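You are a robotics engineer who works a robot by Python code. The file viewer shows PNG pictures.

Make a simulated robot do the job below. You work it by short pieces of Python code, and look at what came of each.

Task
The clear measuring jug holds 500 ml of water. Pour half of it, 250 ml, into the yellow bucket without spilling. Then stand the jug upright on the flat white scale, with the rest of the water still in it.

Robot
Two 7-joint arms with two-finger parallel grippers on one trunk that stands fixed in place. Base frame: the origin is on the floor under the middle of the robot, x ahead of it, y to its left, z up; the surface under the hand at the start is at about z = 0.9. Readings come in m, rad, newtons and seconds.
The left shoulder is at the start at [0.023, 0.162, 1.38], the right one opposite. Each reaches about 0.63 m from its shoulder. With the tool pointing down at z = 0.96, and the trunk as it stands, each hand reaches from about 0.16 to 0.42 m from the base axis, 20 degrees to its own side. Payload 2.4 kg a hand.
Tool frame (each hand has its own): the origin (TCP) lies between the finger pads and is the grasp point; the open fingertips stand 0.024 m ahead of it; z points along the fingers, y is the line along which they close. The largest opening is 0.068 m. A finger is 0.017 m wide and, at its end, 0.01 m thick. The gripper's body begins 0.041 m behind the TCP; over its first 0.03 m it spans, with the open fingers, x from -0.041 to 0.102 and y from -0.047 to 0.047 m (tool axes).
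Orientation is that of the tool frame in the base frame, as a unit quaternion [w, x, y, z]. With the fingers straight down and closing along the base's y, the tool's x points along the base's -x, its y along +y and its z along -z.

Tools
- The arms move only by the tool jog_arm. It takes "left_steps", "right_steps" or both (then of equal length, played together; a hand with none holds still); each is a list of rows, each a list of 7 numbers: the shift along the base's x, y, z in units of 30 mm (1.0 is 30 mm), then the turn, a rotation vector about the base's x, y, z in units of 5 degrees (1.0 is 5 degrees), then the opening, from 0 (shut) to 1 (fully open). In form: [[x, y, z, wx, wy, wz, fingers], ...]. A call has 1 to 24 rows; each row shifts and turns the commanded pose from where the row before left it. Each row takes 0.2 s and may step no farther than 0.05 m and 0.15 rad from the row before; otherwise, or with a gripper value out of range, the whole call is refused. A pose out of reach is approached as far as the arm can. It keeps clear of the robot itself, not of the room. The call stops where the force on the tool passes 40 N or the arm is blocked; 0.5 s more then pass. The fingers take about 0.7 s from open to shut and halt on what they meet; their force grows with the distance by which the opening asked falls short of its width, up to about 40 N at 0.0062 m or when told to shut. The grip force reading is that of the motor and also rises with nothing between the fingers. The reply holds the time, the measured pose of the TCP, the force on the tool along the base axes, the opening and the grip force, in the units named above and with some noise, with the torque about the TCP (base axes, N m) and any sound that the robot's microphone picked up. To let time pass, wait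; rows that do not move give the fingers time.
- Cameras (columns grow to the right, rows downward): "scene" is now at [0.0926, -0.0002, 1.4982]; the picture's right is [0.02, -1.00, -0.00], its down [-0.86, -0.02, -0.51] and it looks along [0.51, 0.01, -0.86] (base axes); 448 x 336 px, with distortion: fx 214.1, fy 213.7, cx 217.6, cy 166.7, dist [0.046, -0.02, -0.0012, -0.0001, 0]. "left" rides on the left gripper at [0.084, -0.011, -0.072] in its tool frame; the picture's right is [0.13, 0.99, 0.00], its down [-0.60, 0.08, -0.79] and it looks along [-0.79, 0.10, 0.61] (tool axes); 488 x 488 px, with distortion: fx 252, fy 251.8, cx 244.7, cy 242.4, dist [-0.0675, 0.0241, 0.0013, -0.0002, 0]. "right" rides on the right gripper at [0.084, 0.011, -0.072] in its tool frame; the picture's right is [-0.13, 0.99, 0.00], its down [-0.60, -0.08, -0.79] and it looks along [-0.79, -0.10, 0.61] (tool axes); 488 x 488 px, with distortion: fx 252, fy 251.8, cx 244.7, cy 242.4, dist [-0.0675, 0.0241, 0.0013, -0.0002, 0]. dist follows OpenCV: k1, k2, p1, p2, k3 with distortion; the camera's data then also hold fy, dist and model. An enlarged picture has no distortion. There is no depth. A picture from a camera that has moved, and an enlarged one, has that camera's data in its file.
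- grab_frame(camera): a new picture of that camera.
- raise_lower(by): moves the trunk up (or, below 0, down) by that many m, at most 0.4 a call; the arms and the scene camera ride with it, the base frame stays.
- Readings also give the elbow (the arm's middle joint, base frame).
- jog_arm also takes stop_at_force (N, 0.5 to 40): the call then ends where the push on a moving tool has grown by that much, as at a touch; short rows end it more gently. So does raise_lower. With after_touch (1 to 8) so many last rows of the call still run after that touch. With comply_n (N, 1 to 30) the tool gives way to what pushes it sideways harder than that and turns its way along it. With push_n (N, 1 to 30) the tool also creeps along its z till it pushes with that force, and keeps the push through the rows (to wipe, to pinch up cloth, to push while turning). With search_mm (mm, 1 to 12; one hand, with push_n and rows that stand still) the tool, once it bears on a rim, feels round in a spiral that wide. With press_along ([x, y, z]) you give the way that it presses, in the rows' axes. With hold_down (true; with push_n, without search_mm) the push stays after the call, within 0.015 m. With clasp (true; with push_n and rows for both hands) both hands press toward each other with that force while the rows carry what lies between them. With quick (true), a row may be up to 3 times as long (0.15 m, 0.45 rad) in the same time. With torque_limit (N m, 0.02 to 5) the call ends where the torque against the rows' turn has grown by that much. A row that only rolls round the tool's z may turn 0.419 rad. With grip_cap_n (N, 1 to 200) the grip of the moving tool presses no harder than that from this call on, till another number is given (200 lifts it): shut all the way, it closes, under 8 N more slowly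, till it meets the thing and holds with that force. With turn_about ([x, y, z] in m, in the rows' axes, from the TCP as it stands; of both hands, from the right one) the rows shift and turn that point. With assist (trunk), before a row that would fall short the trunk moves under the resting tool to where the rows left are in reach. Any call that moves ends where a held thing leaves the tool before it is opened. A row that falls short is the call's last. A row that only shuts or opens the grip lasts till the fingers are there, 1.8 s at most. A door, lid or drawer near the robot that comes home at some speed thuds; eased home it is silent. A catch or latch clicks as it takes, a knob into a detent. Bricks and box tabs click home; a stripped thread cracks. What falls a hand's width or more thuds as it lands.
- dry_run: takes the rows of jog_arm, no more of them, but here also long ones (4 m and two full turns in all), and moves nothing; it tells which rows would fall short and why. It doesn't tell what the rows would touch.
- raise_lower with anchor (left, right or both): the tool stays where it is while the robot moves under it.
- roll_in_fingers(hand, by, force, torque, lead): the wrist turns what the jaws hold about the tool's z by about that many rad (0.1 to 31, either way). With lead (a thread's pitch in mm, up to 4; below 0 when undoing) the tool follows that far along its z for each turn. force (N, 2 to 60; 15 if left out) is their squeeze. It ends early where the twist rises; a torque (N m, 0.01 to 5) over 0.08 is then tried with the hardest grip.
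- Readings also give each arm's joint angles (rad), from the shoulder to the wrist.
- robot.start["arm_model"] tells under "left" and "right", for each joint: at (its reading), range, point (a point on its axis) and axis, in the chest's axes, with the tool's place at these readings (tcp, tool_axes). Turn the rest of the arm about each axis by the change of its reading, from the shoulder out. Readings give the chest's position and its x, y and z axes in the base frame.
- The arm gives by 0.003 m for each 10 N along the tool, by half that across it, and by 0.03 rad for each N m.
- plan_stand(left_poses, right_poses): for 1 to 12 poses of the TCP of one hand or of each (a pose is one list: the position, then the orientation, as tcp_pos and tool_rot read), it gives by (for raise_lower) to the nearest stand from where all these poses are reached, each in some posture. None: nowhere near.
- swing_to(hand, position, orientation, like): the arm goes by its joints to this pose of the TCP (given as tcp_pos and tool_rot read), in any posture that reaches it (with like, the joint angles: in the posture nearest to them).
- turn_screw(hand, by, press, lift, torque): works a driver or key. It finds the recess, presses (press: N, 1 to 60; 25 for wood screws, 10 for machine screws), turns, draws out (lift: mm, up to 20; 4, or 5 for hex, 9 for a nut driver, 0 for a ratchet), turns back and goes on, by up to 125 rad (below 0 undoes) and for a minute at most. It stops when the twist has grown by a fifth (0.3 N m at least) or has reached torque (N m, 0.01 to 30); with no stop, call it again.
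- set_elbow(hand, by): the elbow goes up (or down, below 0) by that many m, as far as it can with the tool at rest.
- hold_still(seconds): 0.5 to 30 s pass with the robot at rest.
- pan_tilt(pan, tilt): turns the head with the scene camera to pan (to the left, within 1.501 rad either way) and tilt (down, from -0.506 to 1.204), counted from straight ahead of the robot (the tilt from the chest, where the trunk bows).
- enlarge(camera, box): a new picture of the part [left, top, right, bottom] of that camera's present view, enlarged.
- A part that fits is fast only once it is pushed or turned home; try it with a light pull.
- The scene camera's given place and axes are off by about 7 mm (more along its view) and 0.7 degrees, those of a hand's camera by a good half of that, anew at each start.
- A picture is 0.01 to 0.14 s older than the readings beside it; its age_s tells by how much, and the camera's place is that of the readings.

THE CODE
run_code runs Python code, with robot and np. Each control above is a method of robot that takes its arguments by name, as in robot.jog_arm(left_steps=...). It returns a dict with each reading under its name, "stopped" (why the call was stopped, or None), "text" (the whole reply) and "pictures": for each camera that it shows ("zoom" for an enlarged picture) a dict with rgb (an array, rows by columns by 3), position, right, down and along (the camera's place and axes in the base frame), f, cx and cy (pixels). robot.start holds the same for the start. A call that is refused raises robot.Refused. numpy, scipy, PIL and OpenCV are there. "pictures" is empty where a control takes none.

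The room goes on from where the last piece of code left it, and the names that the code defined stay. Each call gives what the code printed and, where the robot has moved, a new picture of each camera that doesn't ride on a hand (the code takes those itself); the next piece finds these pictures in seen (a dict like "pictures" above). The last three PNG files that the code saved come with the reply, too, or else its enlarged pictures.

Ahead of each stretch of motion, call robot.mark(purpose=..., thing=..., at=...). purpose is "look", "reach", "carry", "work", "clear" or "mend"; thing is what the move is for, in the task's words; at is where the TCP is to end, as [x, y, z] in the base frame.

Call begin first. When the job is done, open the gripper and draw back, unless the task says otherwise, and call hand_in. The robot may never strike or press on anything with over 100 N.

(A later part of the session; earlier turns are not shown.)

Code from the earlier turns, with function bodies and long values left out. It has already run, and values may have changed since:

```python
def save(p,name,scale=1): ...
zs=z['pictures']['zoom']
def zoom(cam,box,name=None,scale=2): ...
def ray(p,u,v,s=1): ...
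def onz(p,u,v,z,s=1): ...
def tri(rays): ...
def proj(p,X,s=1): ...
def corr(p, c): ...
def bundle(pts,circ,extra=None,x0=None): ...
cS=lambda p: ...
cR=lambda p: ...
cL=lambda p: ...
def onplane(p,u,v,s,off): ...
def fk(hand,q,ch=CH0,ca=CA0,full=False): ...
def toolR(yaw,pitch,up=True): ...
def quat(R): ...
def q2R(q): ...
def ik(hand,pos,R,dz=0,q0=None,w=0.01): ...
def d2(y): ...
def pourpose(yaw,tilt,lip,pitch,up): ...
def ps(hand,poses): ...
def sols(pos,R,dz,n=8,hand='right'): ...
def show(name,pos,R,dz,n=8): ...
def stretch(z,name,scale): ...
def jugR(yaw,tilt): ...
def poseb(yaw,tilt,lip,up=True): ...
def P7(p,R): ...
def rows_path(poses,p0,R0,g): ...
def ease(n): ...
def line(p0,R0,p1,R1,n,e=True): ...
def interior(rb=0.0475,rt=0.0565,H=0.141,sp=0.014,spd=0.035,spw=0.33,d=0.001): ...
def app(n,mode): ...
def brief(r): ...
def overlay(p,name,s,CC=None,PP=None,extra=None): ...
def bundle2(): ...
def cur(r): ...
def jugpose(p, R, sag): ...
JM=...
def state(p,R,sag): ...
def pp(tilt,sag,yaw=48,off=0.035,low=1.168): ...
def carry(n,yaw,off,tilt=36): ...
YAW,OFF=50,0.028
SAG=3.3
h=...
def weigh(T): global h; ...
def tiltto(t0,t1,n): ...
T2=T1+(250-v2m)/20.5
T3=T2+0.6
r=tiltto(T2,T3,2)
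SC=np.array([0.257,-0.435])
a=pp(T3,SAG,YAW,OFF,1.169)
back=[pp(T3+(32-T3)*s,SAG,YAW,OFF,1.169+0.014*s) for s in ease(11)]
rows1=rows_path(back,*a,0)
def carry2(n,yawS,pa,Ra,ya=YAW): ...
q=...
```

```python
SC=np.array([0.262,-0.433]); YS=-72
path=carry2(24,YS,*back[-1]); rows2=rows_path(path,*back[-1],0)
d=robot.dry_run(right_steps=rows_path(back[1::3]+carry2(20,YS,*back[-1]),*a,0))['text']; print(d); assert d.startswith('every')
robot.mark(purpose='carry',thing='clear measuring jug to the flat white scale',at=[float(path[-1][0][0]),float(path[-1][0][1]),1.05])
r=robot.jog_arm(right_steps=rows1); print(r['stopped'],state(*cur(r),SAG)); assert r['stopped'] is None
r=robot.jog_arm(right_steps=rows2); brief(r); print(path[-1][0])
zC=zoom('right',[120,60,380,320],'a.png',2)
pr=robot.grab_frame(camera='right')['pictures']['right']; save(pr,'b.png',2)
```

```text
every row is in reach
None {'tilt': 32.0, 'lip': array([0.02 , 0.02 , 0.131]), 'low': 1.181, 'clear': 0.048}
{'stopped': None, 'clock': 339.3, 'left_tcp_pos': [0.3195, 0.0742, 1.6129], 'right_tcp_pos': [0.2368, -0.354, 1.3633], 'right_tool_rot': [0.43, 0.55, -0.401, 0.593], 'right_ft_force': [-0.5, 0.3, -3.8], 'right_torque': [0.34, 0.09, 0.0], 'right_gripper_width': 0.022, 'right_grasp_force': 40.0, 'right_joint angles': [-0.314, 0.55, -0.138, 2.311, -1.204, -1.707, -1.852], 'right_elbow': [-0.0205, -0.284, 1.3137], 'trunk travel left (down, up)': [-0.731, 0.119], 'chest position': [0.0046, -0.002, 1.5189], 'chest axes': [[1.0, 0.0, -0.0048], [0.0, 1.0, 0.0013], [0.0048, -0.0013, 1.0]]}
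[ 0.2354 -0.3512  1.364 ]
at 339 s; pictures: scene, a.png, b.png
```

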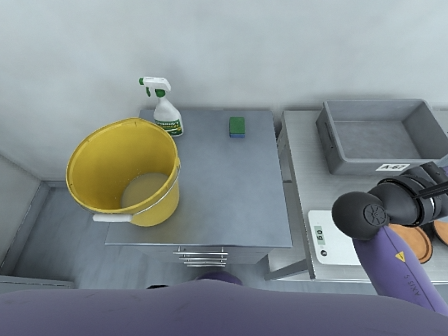

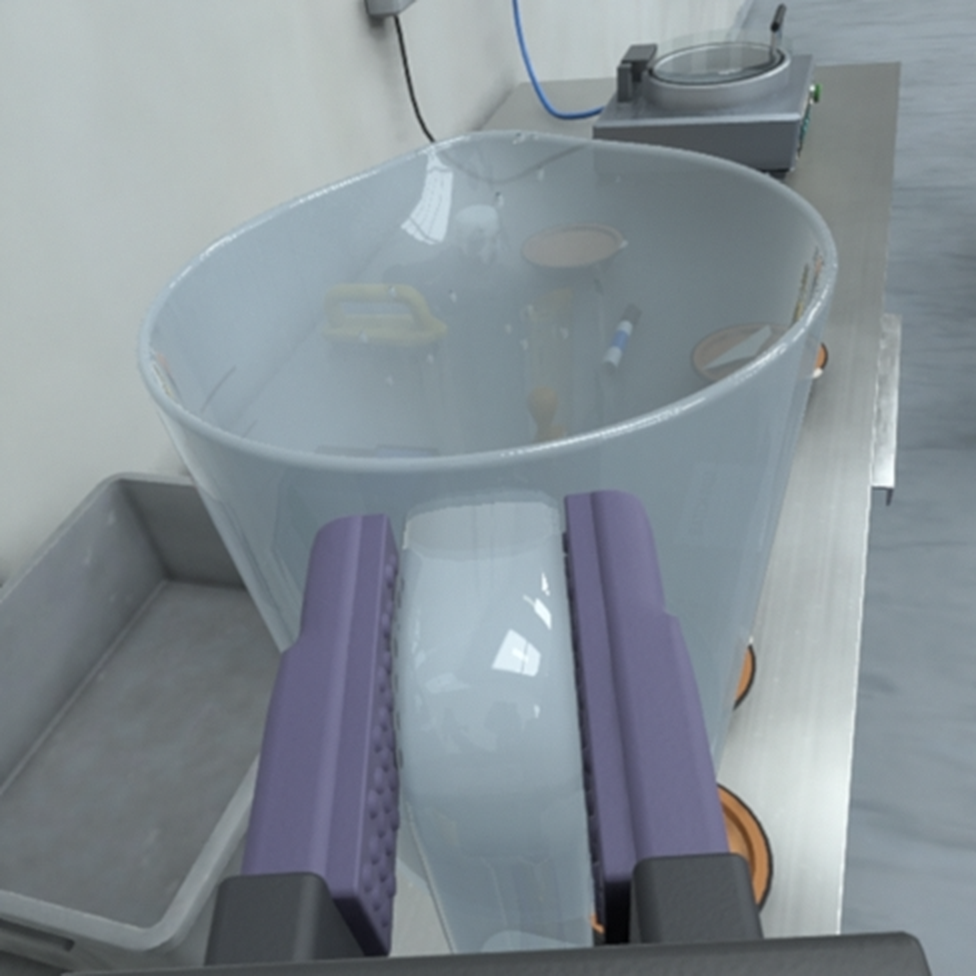

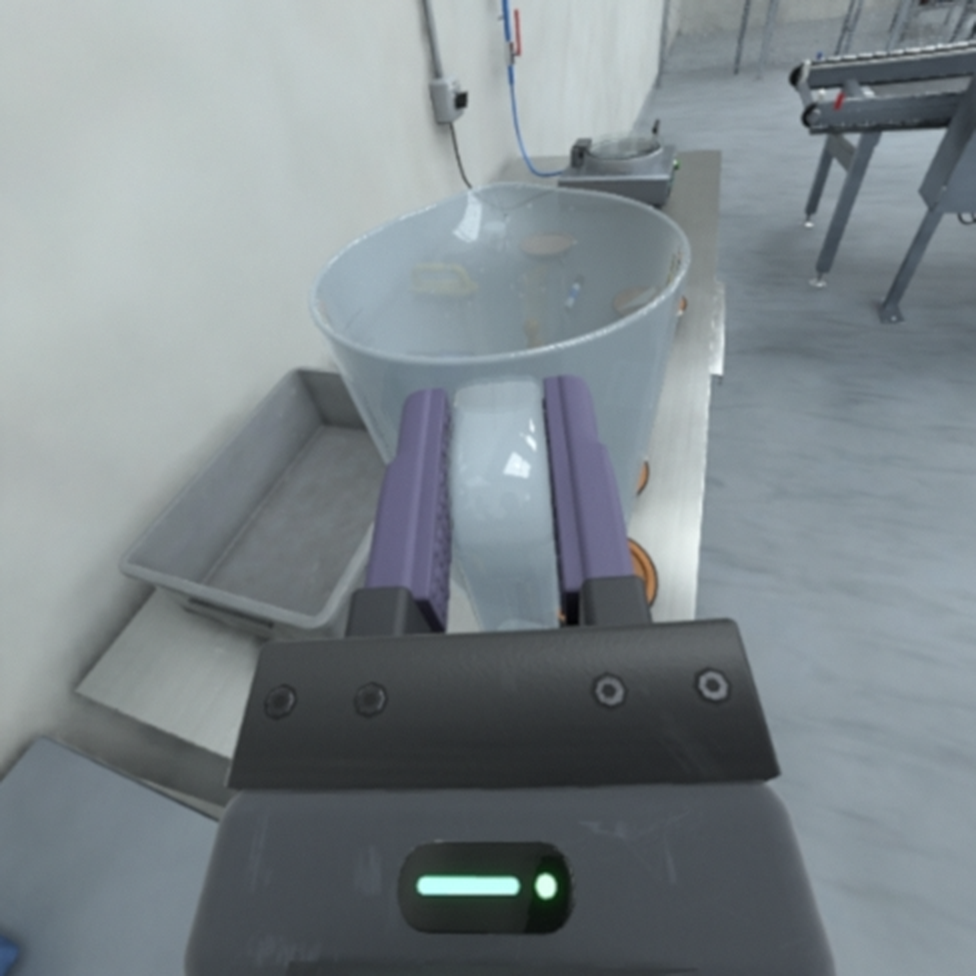

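```python
r=robot.raise_lower(by=-0.26); brief(r)
SAG=3.9
p0,R0=cur(r); o,Rj=jugpose(p0,R0,SAG); print(o,Rj[:,2])
zC=zoom('right',[120,60,380,320]); overlay(cR(zC),'a.png',2,None,None,o+JM[-62:]@Rj.T)
zS9=zoom('scene',[290,130,448,300],'b.png',3)
```

```text
{'stopped': None, 'clock': 342.9, 'left_tcp_pos': [0.3179, 0.074, 1.3538], 'right_tcp_pos': [0.2354, -0.3539, 1.1036], 'right_tool_rot': [0.434, 0.549, -0.399, 0.593], 'right_ft_force': [-0.1, 0.4, -3.2], 'right_torque': [0.3, 0.09, 0.03], 'right_gripper_width': 0.022, 'right_grasp_force': 40.2, 'right_joint angles': [-0.335, 0.206, 0.061, 2.34, -1.339, -1.353, -1.953], 'right_elbow': [-0.0298, -0.2106, 1.03], 'trunk travel left (down, up)': [-0.471, 0.379], 'chest position': [0.0135, -0.001, 1.2583], 'chest axes': [[0.9992, 0.0, -0.0412], [0.0, 1.0, 0.001], [0.0412, -0.001, 0.9992]]}
[ 0.2615 -0.4343  0.9729] [ 0.0009 -0.0078  1.    ]
at 343 s; pictures: scene, a.png, b.png
```

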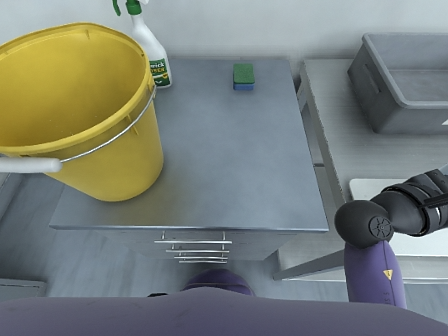

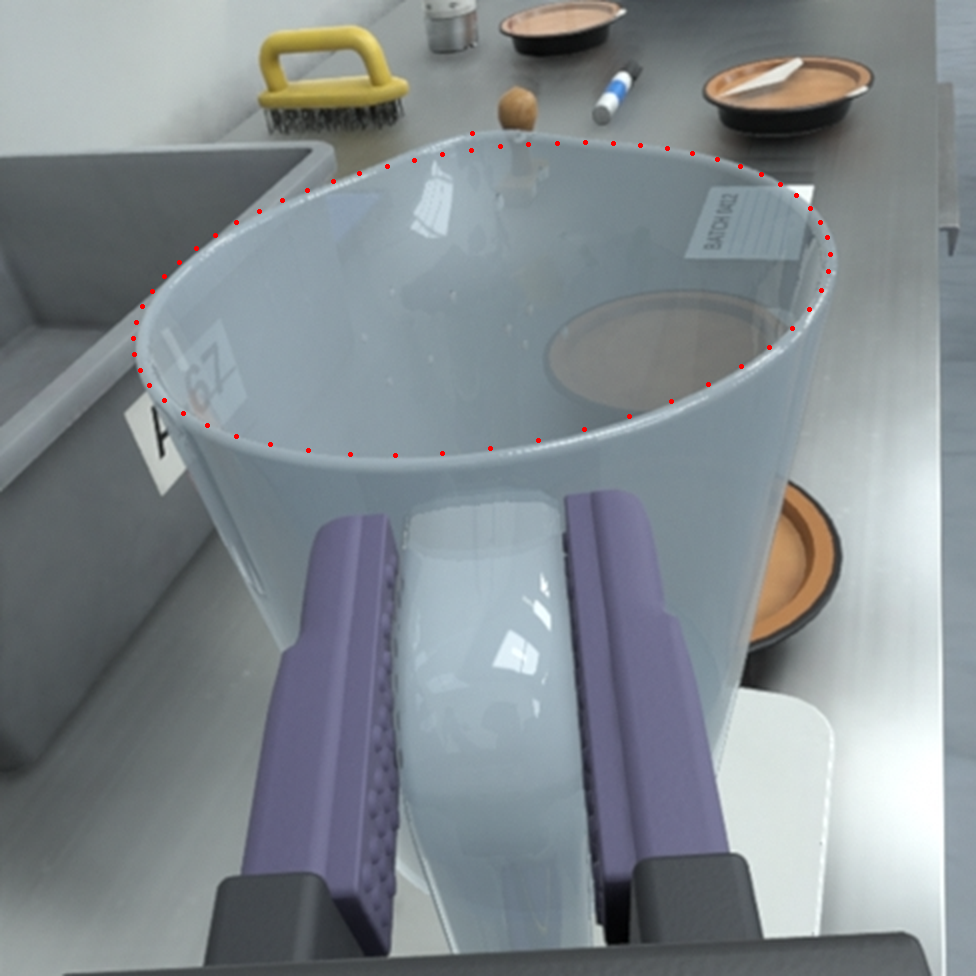

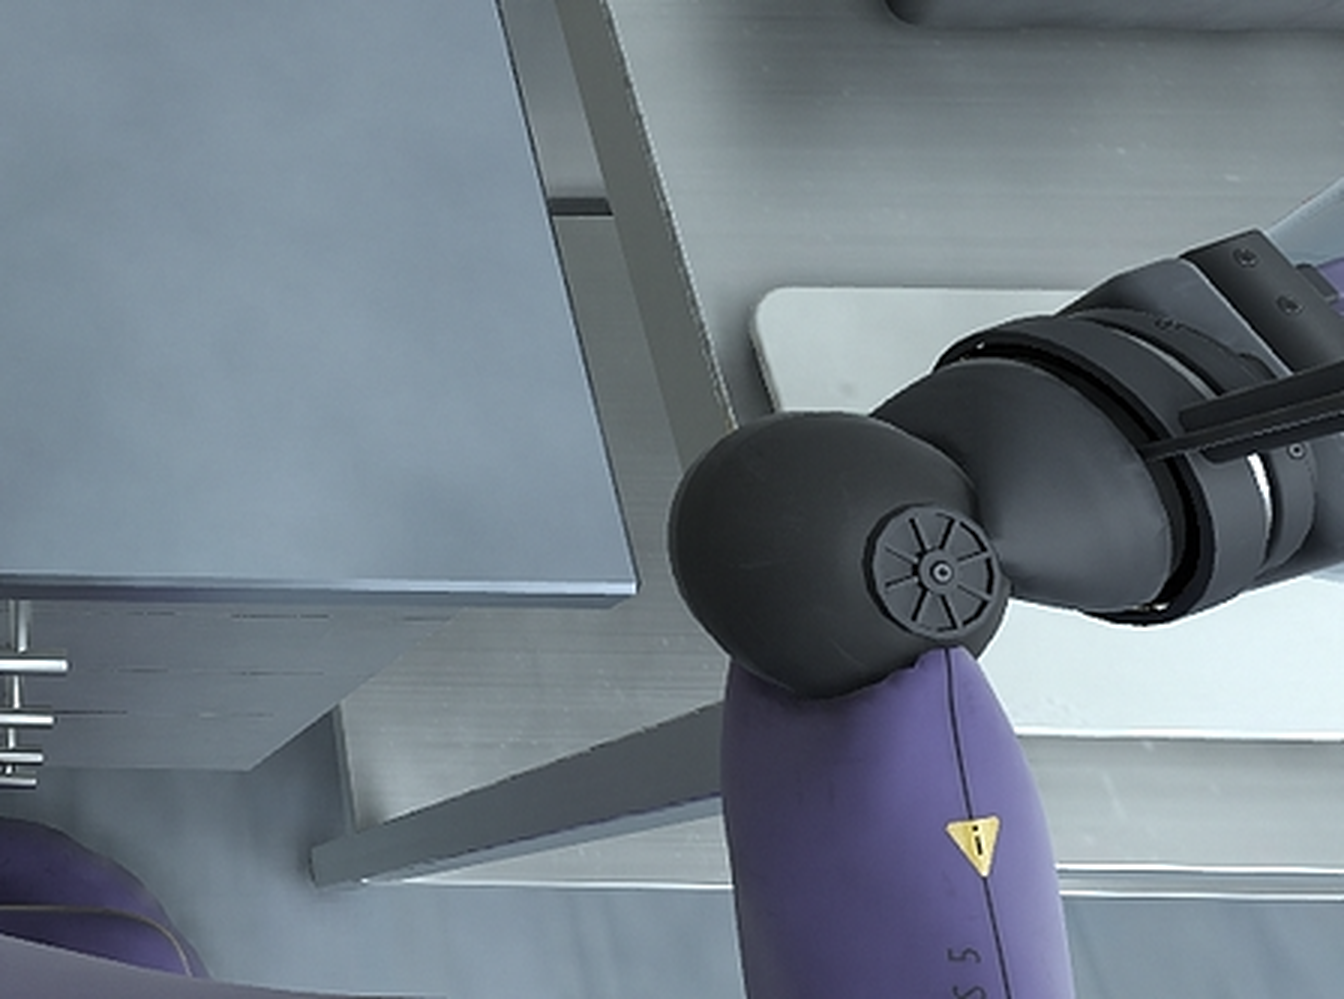

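```python
c1=tri([ray(cS(zs),50,73),ray(cS(zS9),762,296,3)]); c2=tri([ray(cS(zs),380,279),ray(cR(zC),822,712,2)]); print(c1,c2)
zt=max(c1[0][2],c2[0][2]); assert 0.905<zt<0.935
drop=o[2]-zt
robot.mark(purpose='carry',thing='clear measuring jug onto the flat white scale',at=[float(p0[0]),float(p0[1]),float(p0[2]-drop)])
n1=8
rows=[[0,0.002/0.03/n1,-(drop-0.008)/0.03/n1,-0.4/5/n1,0,0,0]]*n1+[[0,0,-0.0015/0.03,0,0,0,0]]*12
print(robot.dry_run(right_steps=rows)['text'])
r=robot.jog_arm(right_steps=rows,stop_at_force=3.0); brief(r)
h=robot.hold_still(seconds=1.5); print(h['right_mean force'],h['right_torque'],jugpose(*cur(h),SAG))
zC=zoom('right',[120,60,380,320],'a.png',2)
```

```text
(array([ 0.336 , -0.3113,  0.9257]), [0.0005, 0.0005]) (array([ 0.1787, -0.5297,  0.9092]), [0.0004, 0.0004])
every row is in reach
{'stopped': "stopped in row 20 (right hand): the force on the tool changed by as much as was asked; the commanded pose now lies on the row's line, as far along as the tool got", 'clock': 347.4, 'left_tcp_pos': [0.3193, 0.0743, 1.3529], 'right_tcp_pos': [0.2348, -0.3507, 1.0484], 'right_tool_rot': [0.436, 0.545, -0.397, 0.596], 'right_ft_force': [-1.2, -0.7, -1.1], 'right_torque': [0.16, 0.04, 0.04], 'right_gripper_width': 0.022, 'right_grasp_force': 39.7, 'right_joint angles': [-0.372, 0.185, 0.019, 2.114, -1.457, -1.33, -1.679], 'right_elbow': [-0.0423, -0.2089, 1.0295], 'trunk travel left (down, up)': [-0.471, 0.379], 'chest position': [0.0135, -0.0008, 1.2577], 'chest axes': [[0.9992, 0.0, -0.0407], [0.0, 1.0, 0.0006], [0.0407, -0.0006, 0.9992]]}
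[-0.57, -0.21, -0.3] [0.15, 0.05, -0.02] (array([ 0.2615, -0.4327,  0.9188]), array([[ 0.3077,  0.9515, -0.003 ],
       [-0.9515,  0.3077,  0.0039],
       [ 0.0046,  0.0016,  1.    ]]))
at 349 s; pictures: scene, a.png
```

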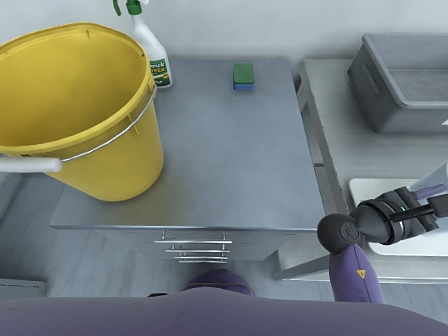

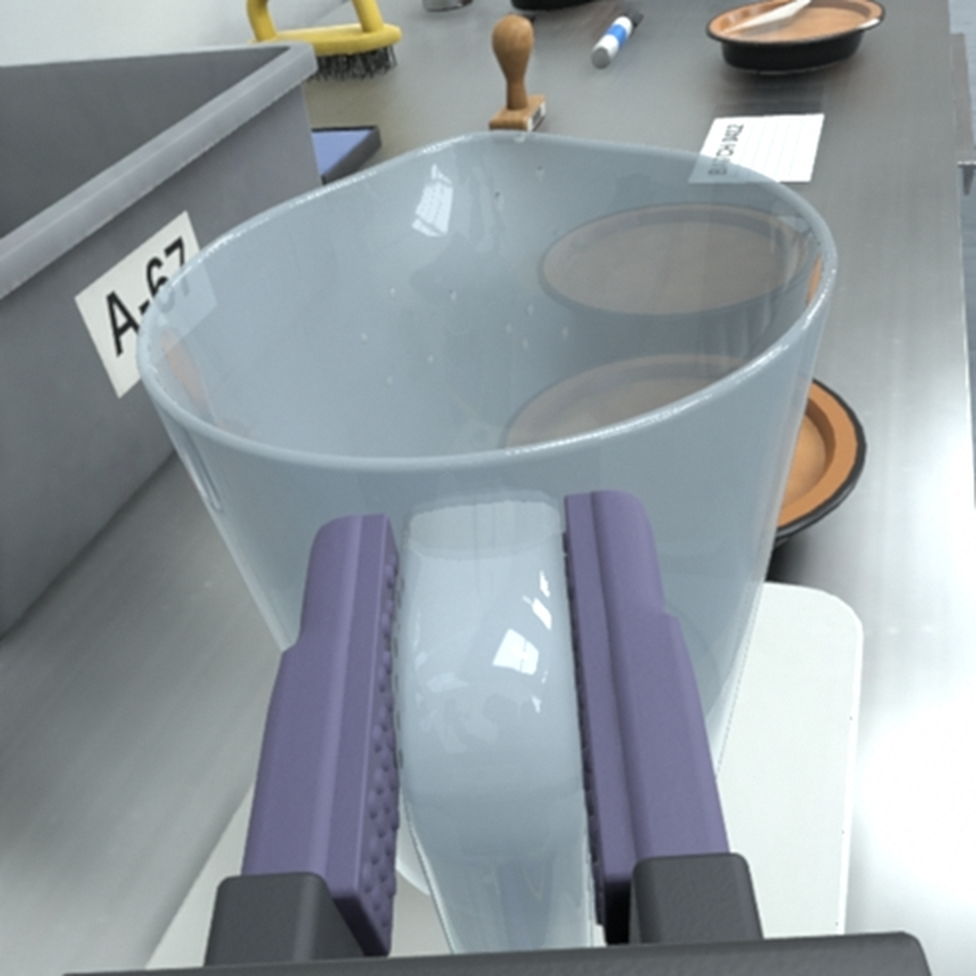

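```python
p0,R0=cur(h); bk=-np.r_[d2(YS),0]
P=[p0,p0+0.07*bk,p0+0.08*bk+[0.01,0,0.02],np.array([0.25,-0.25,1.10])]
path=[((1-s)**3*P[0]+3*s*(1-s)**2*P[1]+3*s*s*(1-s)*P[2]+s**3*P[3],R0) for s in ease(10)]
rows=rows_path(path,p0,R0,1)
d=robot.dry_run(right_steps=rows)['text']; print(d); assert d.startswith('every')
robot.mark(purpose='clear',thing='clear measuring jug',at=[0.25,-0.25,1.10])
r=robot.jog_arm(right_steps=[[0,0,0,0,0,0,1]]+rows); brief(r)
pr=robot.grab_frame(camera='right')['pictures']['right']; save(pr,'a.png',2)
zoom('right',[160,120,340,320],'b.png',2)
zoom('scene',[320,140,448,290],'c.png',2);
```

```text
every row is in reach
{'stopped': None, 'clock': 352.5, 'left_tcp_pos': [0.319, 0.0742, 1.3539], 'right_tcp_pos': [0.2514, -0.2482, 1.1015], 'right_tool_rot': [0.436, 0.546, -0.397, 0.595], 'right_ft_force': [-0.6, 0.2, -0.2], 'right_torque': [0.04, 0.0, 0.04], 'right_gripper_width': 0.0681, 'right_grasp_force': 0.0, 'right_joint angles': [-0.223, -0.035, -0.314, 2.234, -1.749, -1.475, -1.988], 'right_elbow': [-0.0084, -0.1459, 1.0208], 'trunk travel left (down, up)': [-0.471, 0.379], 'chest position': [0.0137, 0.0005, 1.2576], 'chest axes': [[0.9992, 0.0, -0.0411], [0.0, 1.0, -0.0001], [0.0411, 0.0001, 0.9992]]}
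at 352 s; pictures: scene, a.png, b.png, c.png
```

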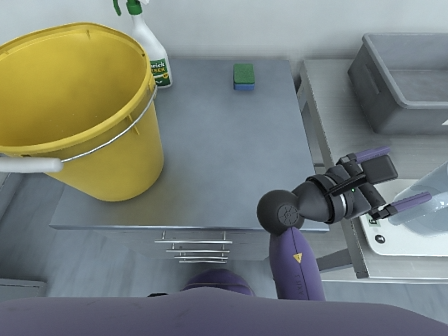

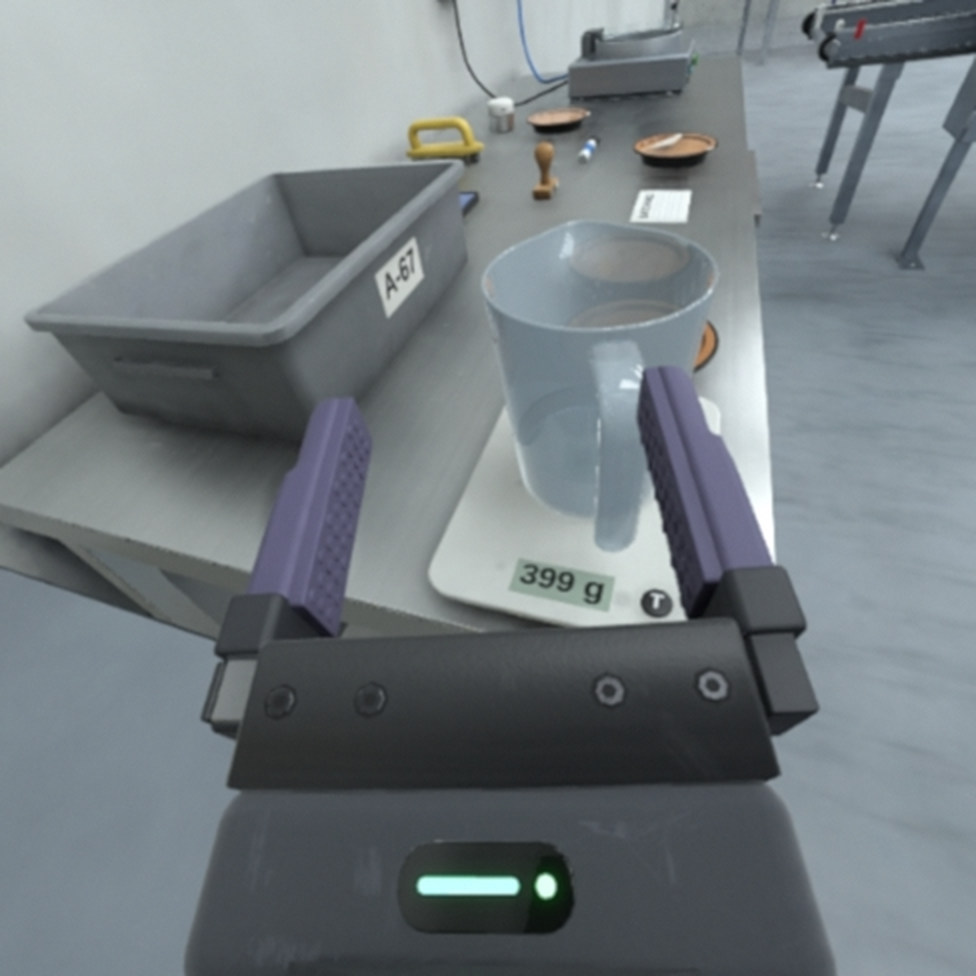

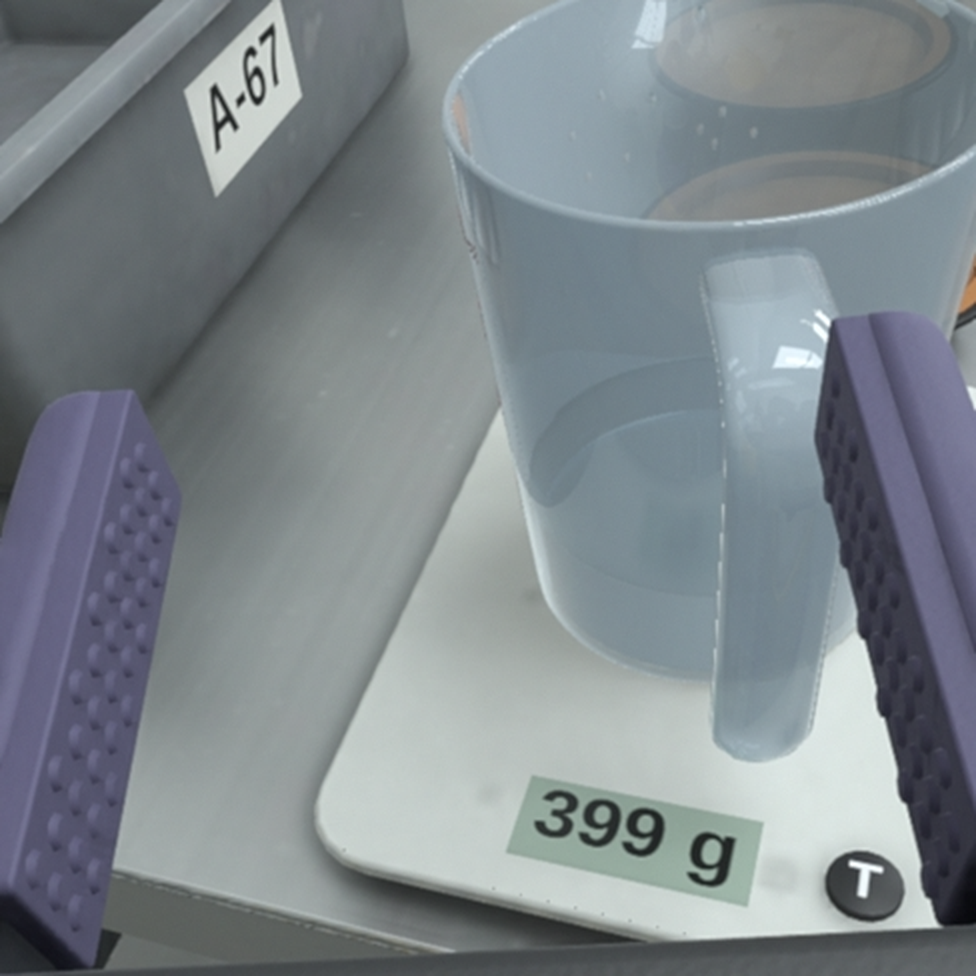

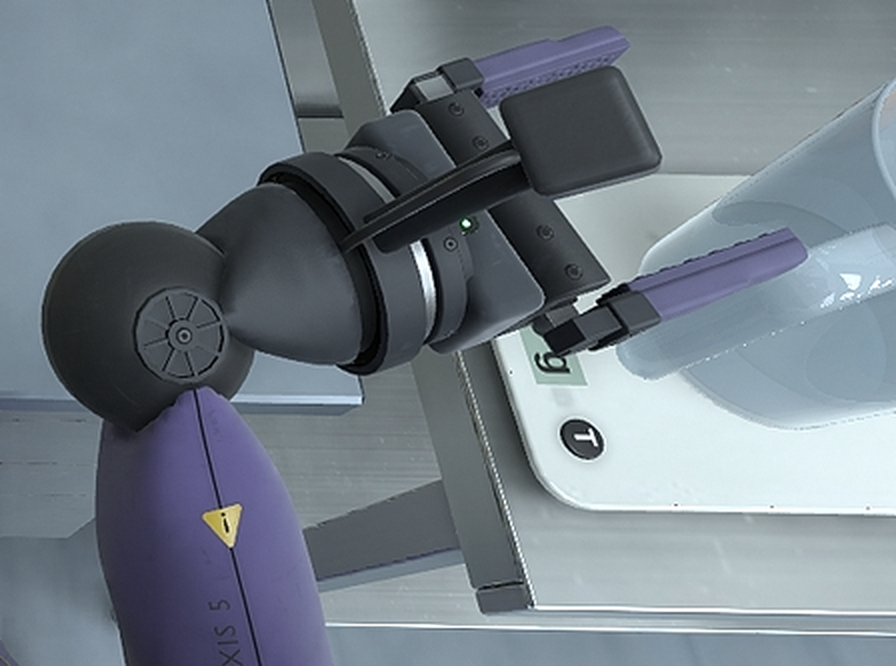

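```python
zoom('scene',[0,10,340,265],'a.png',3)
pl=robot.grab_frame(camera='left')['pictures']['left']; save(pl,'b.png',2)
```

```text
at 352 s; pictures: a.png, b.png
```

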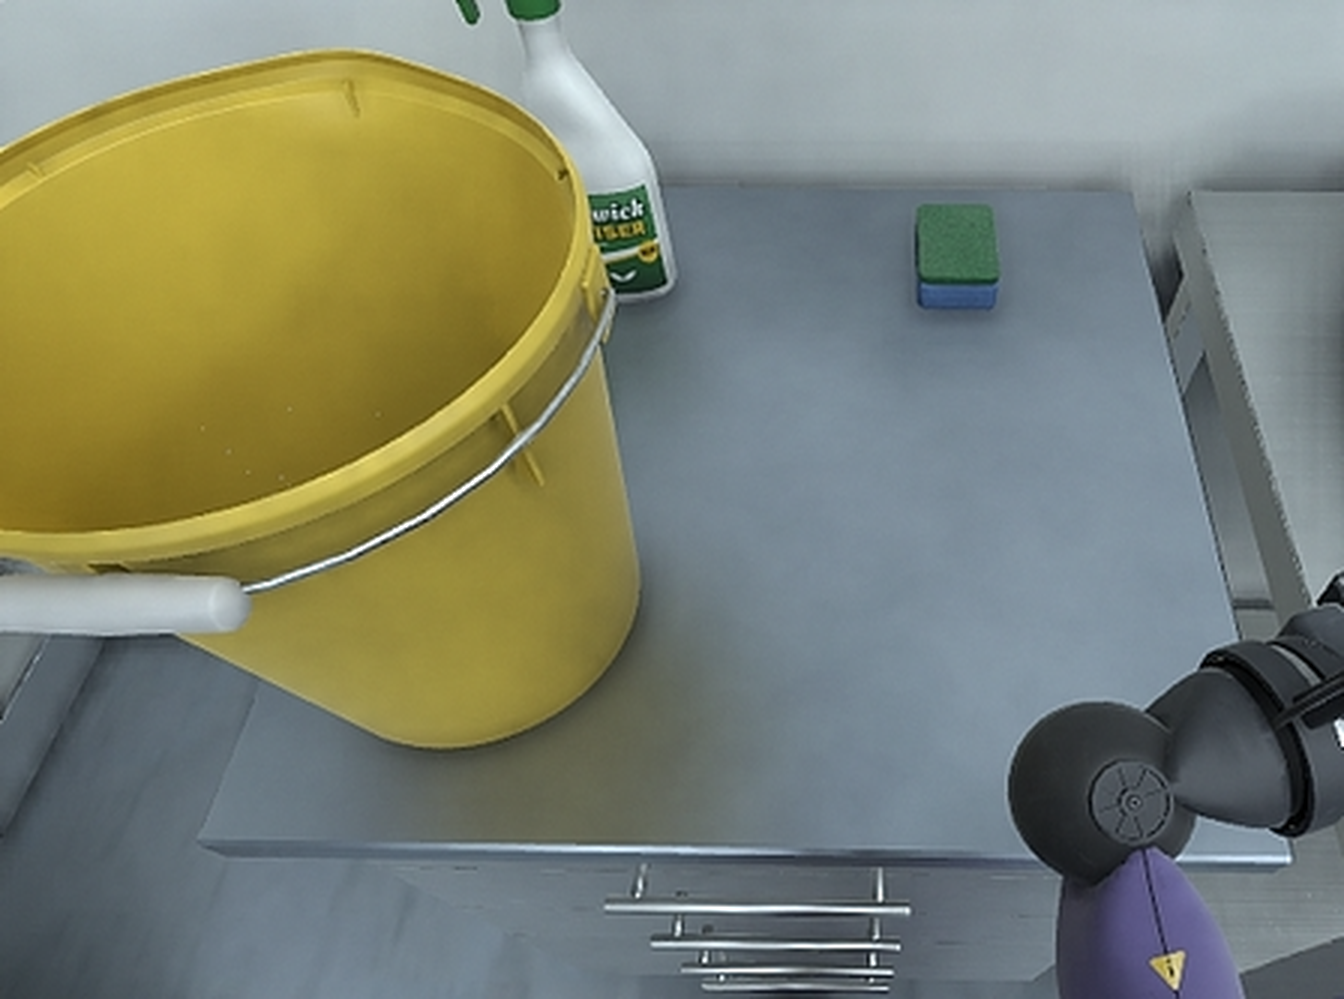

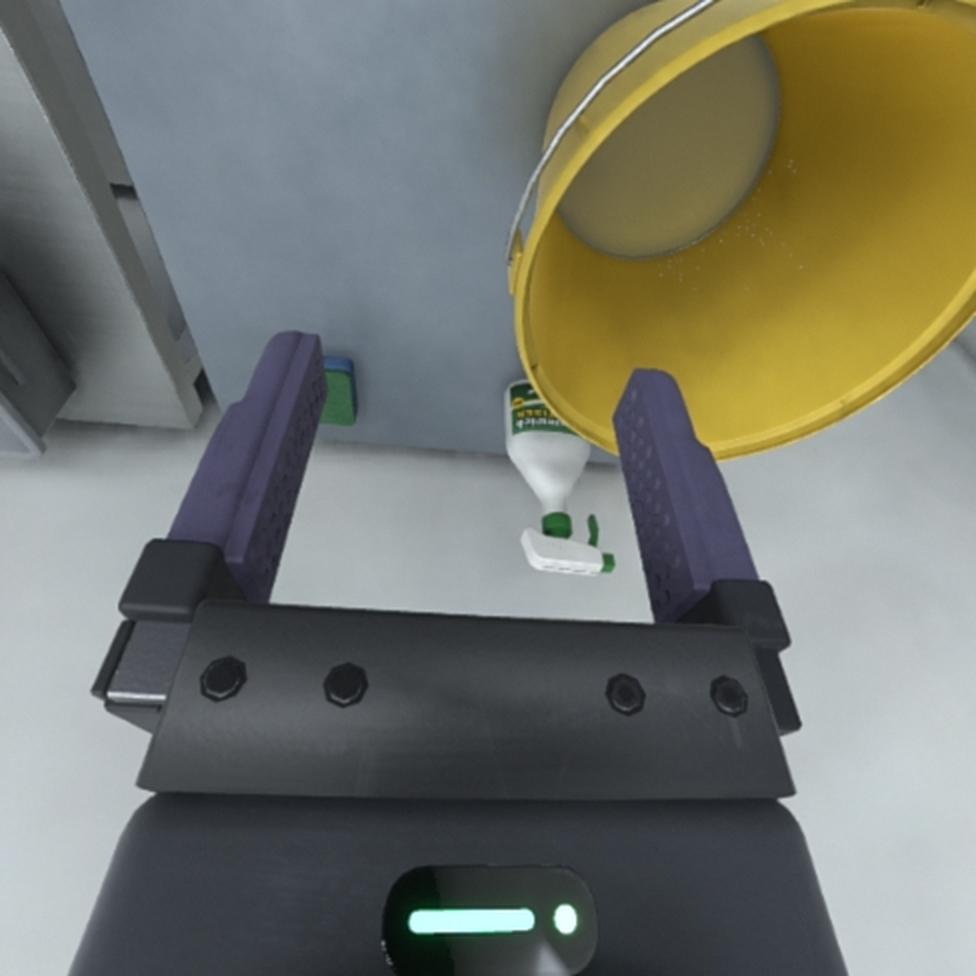

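Request:
hand_in()

```text
Handed in.
```

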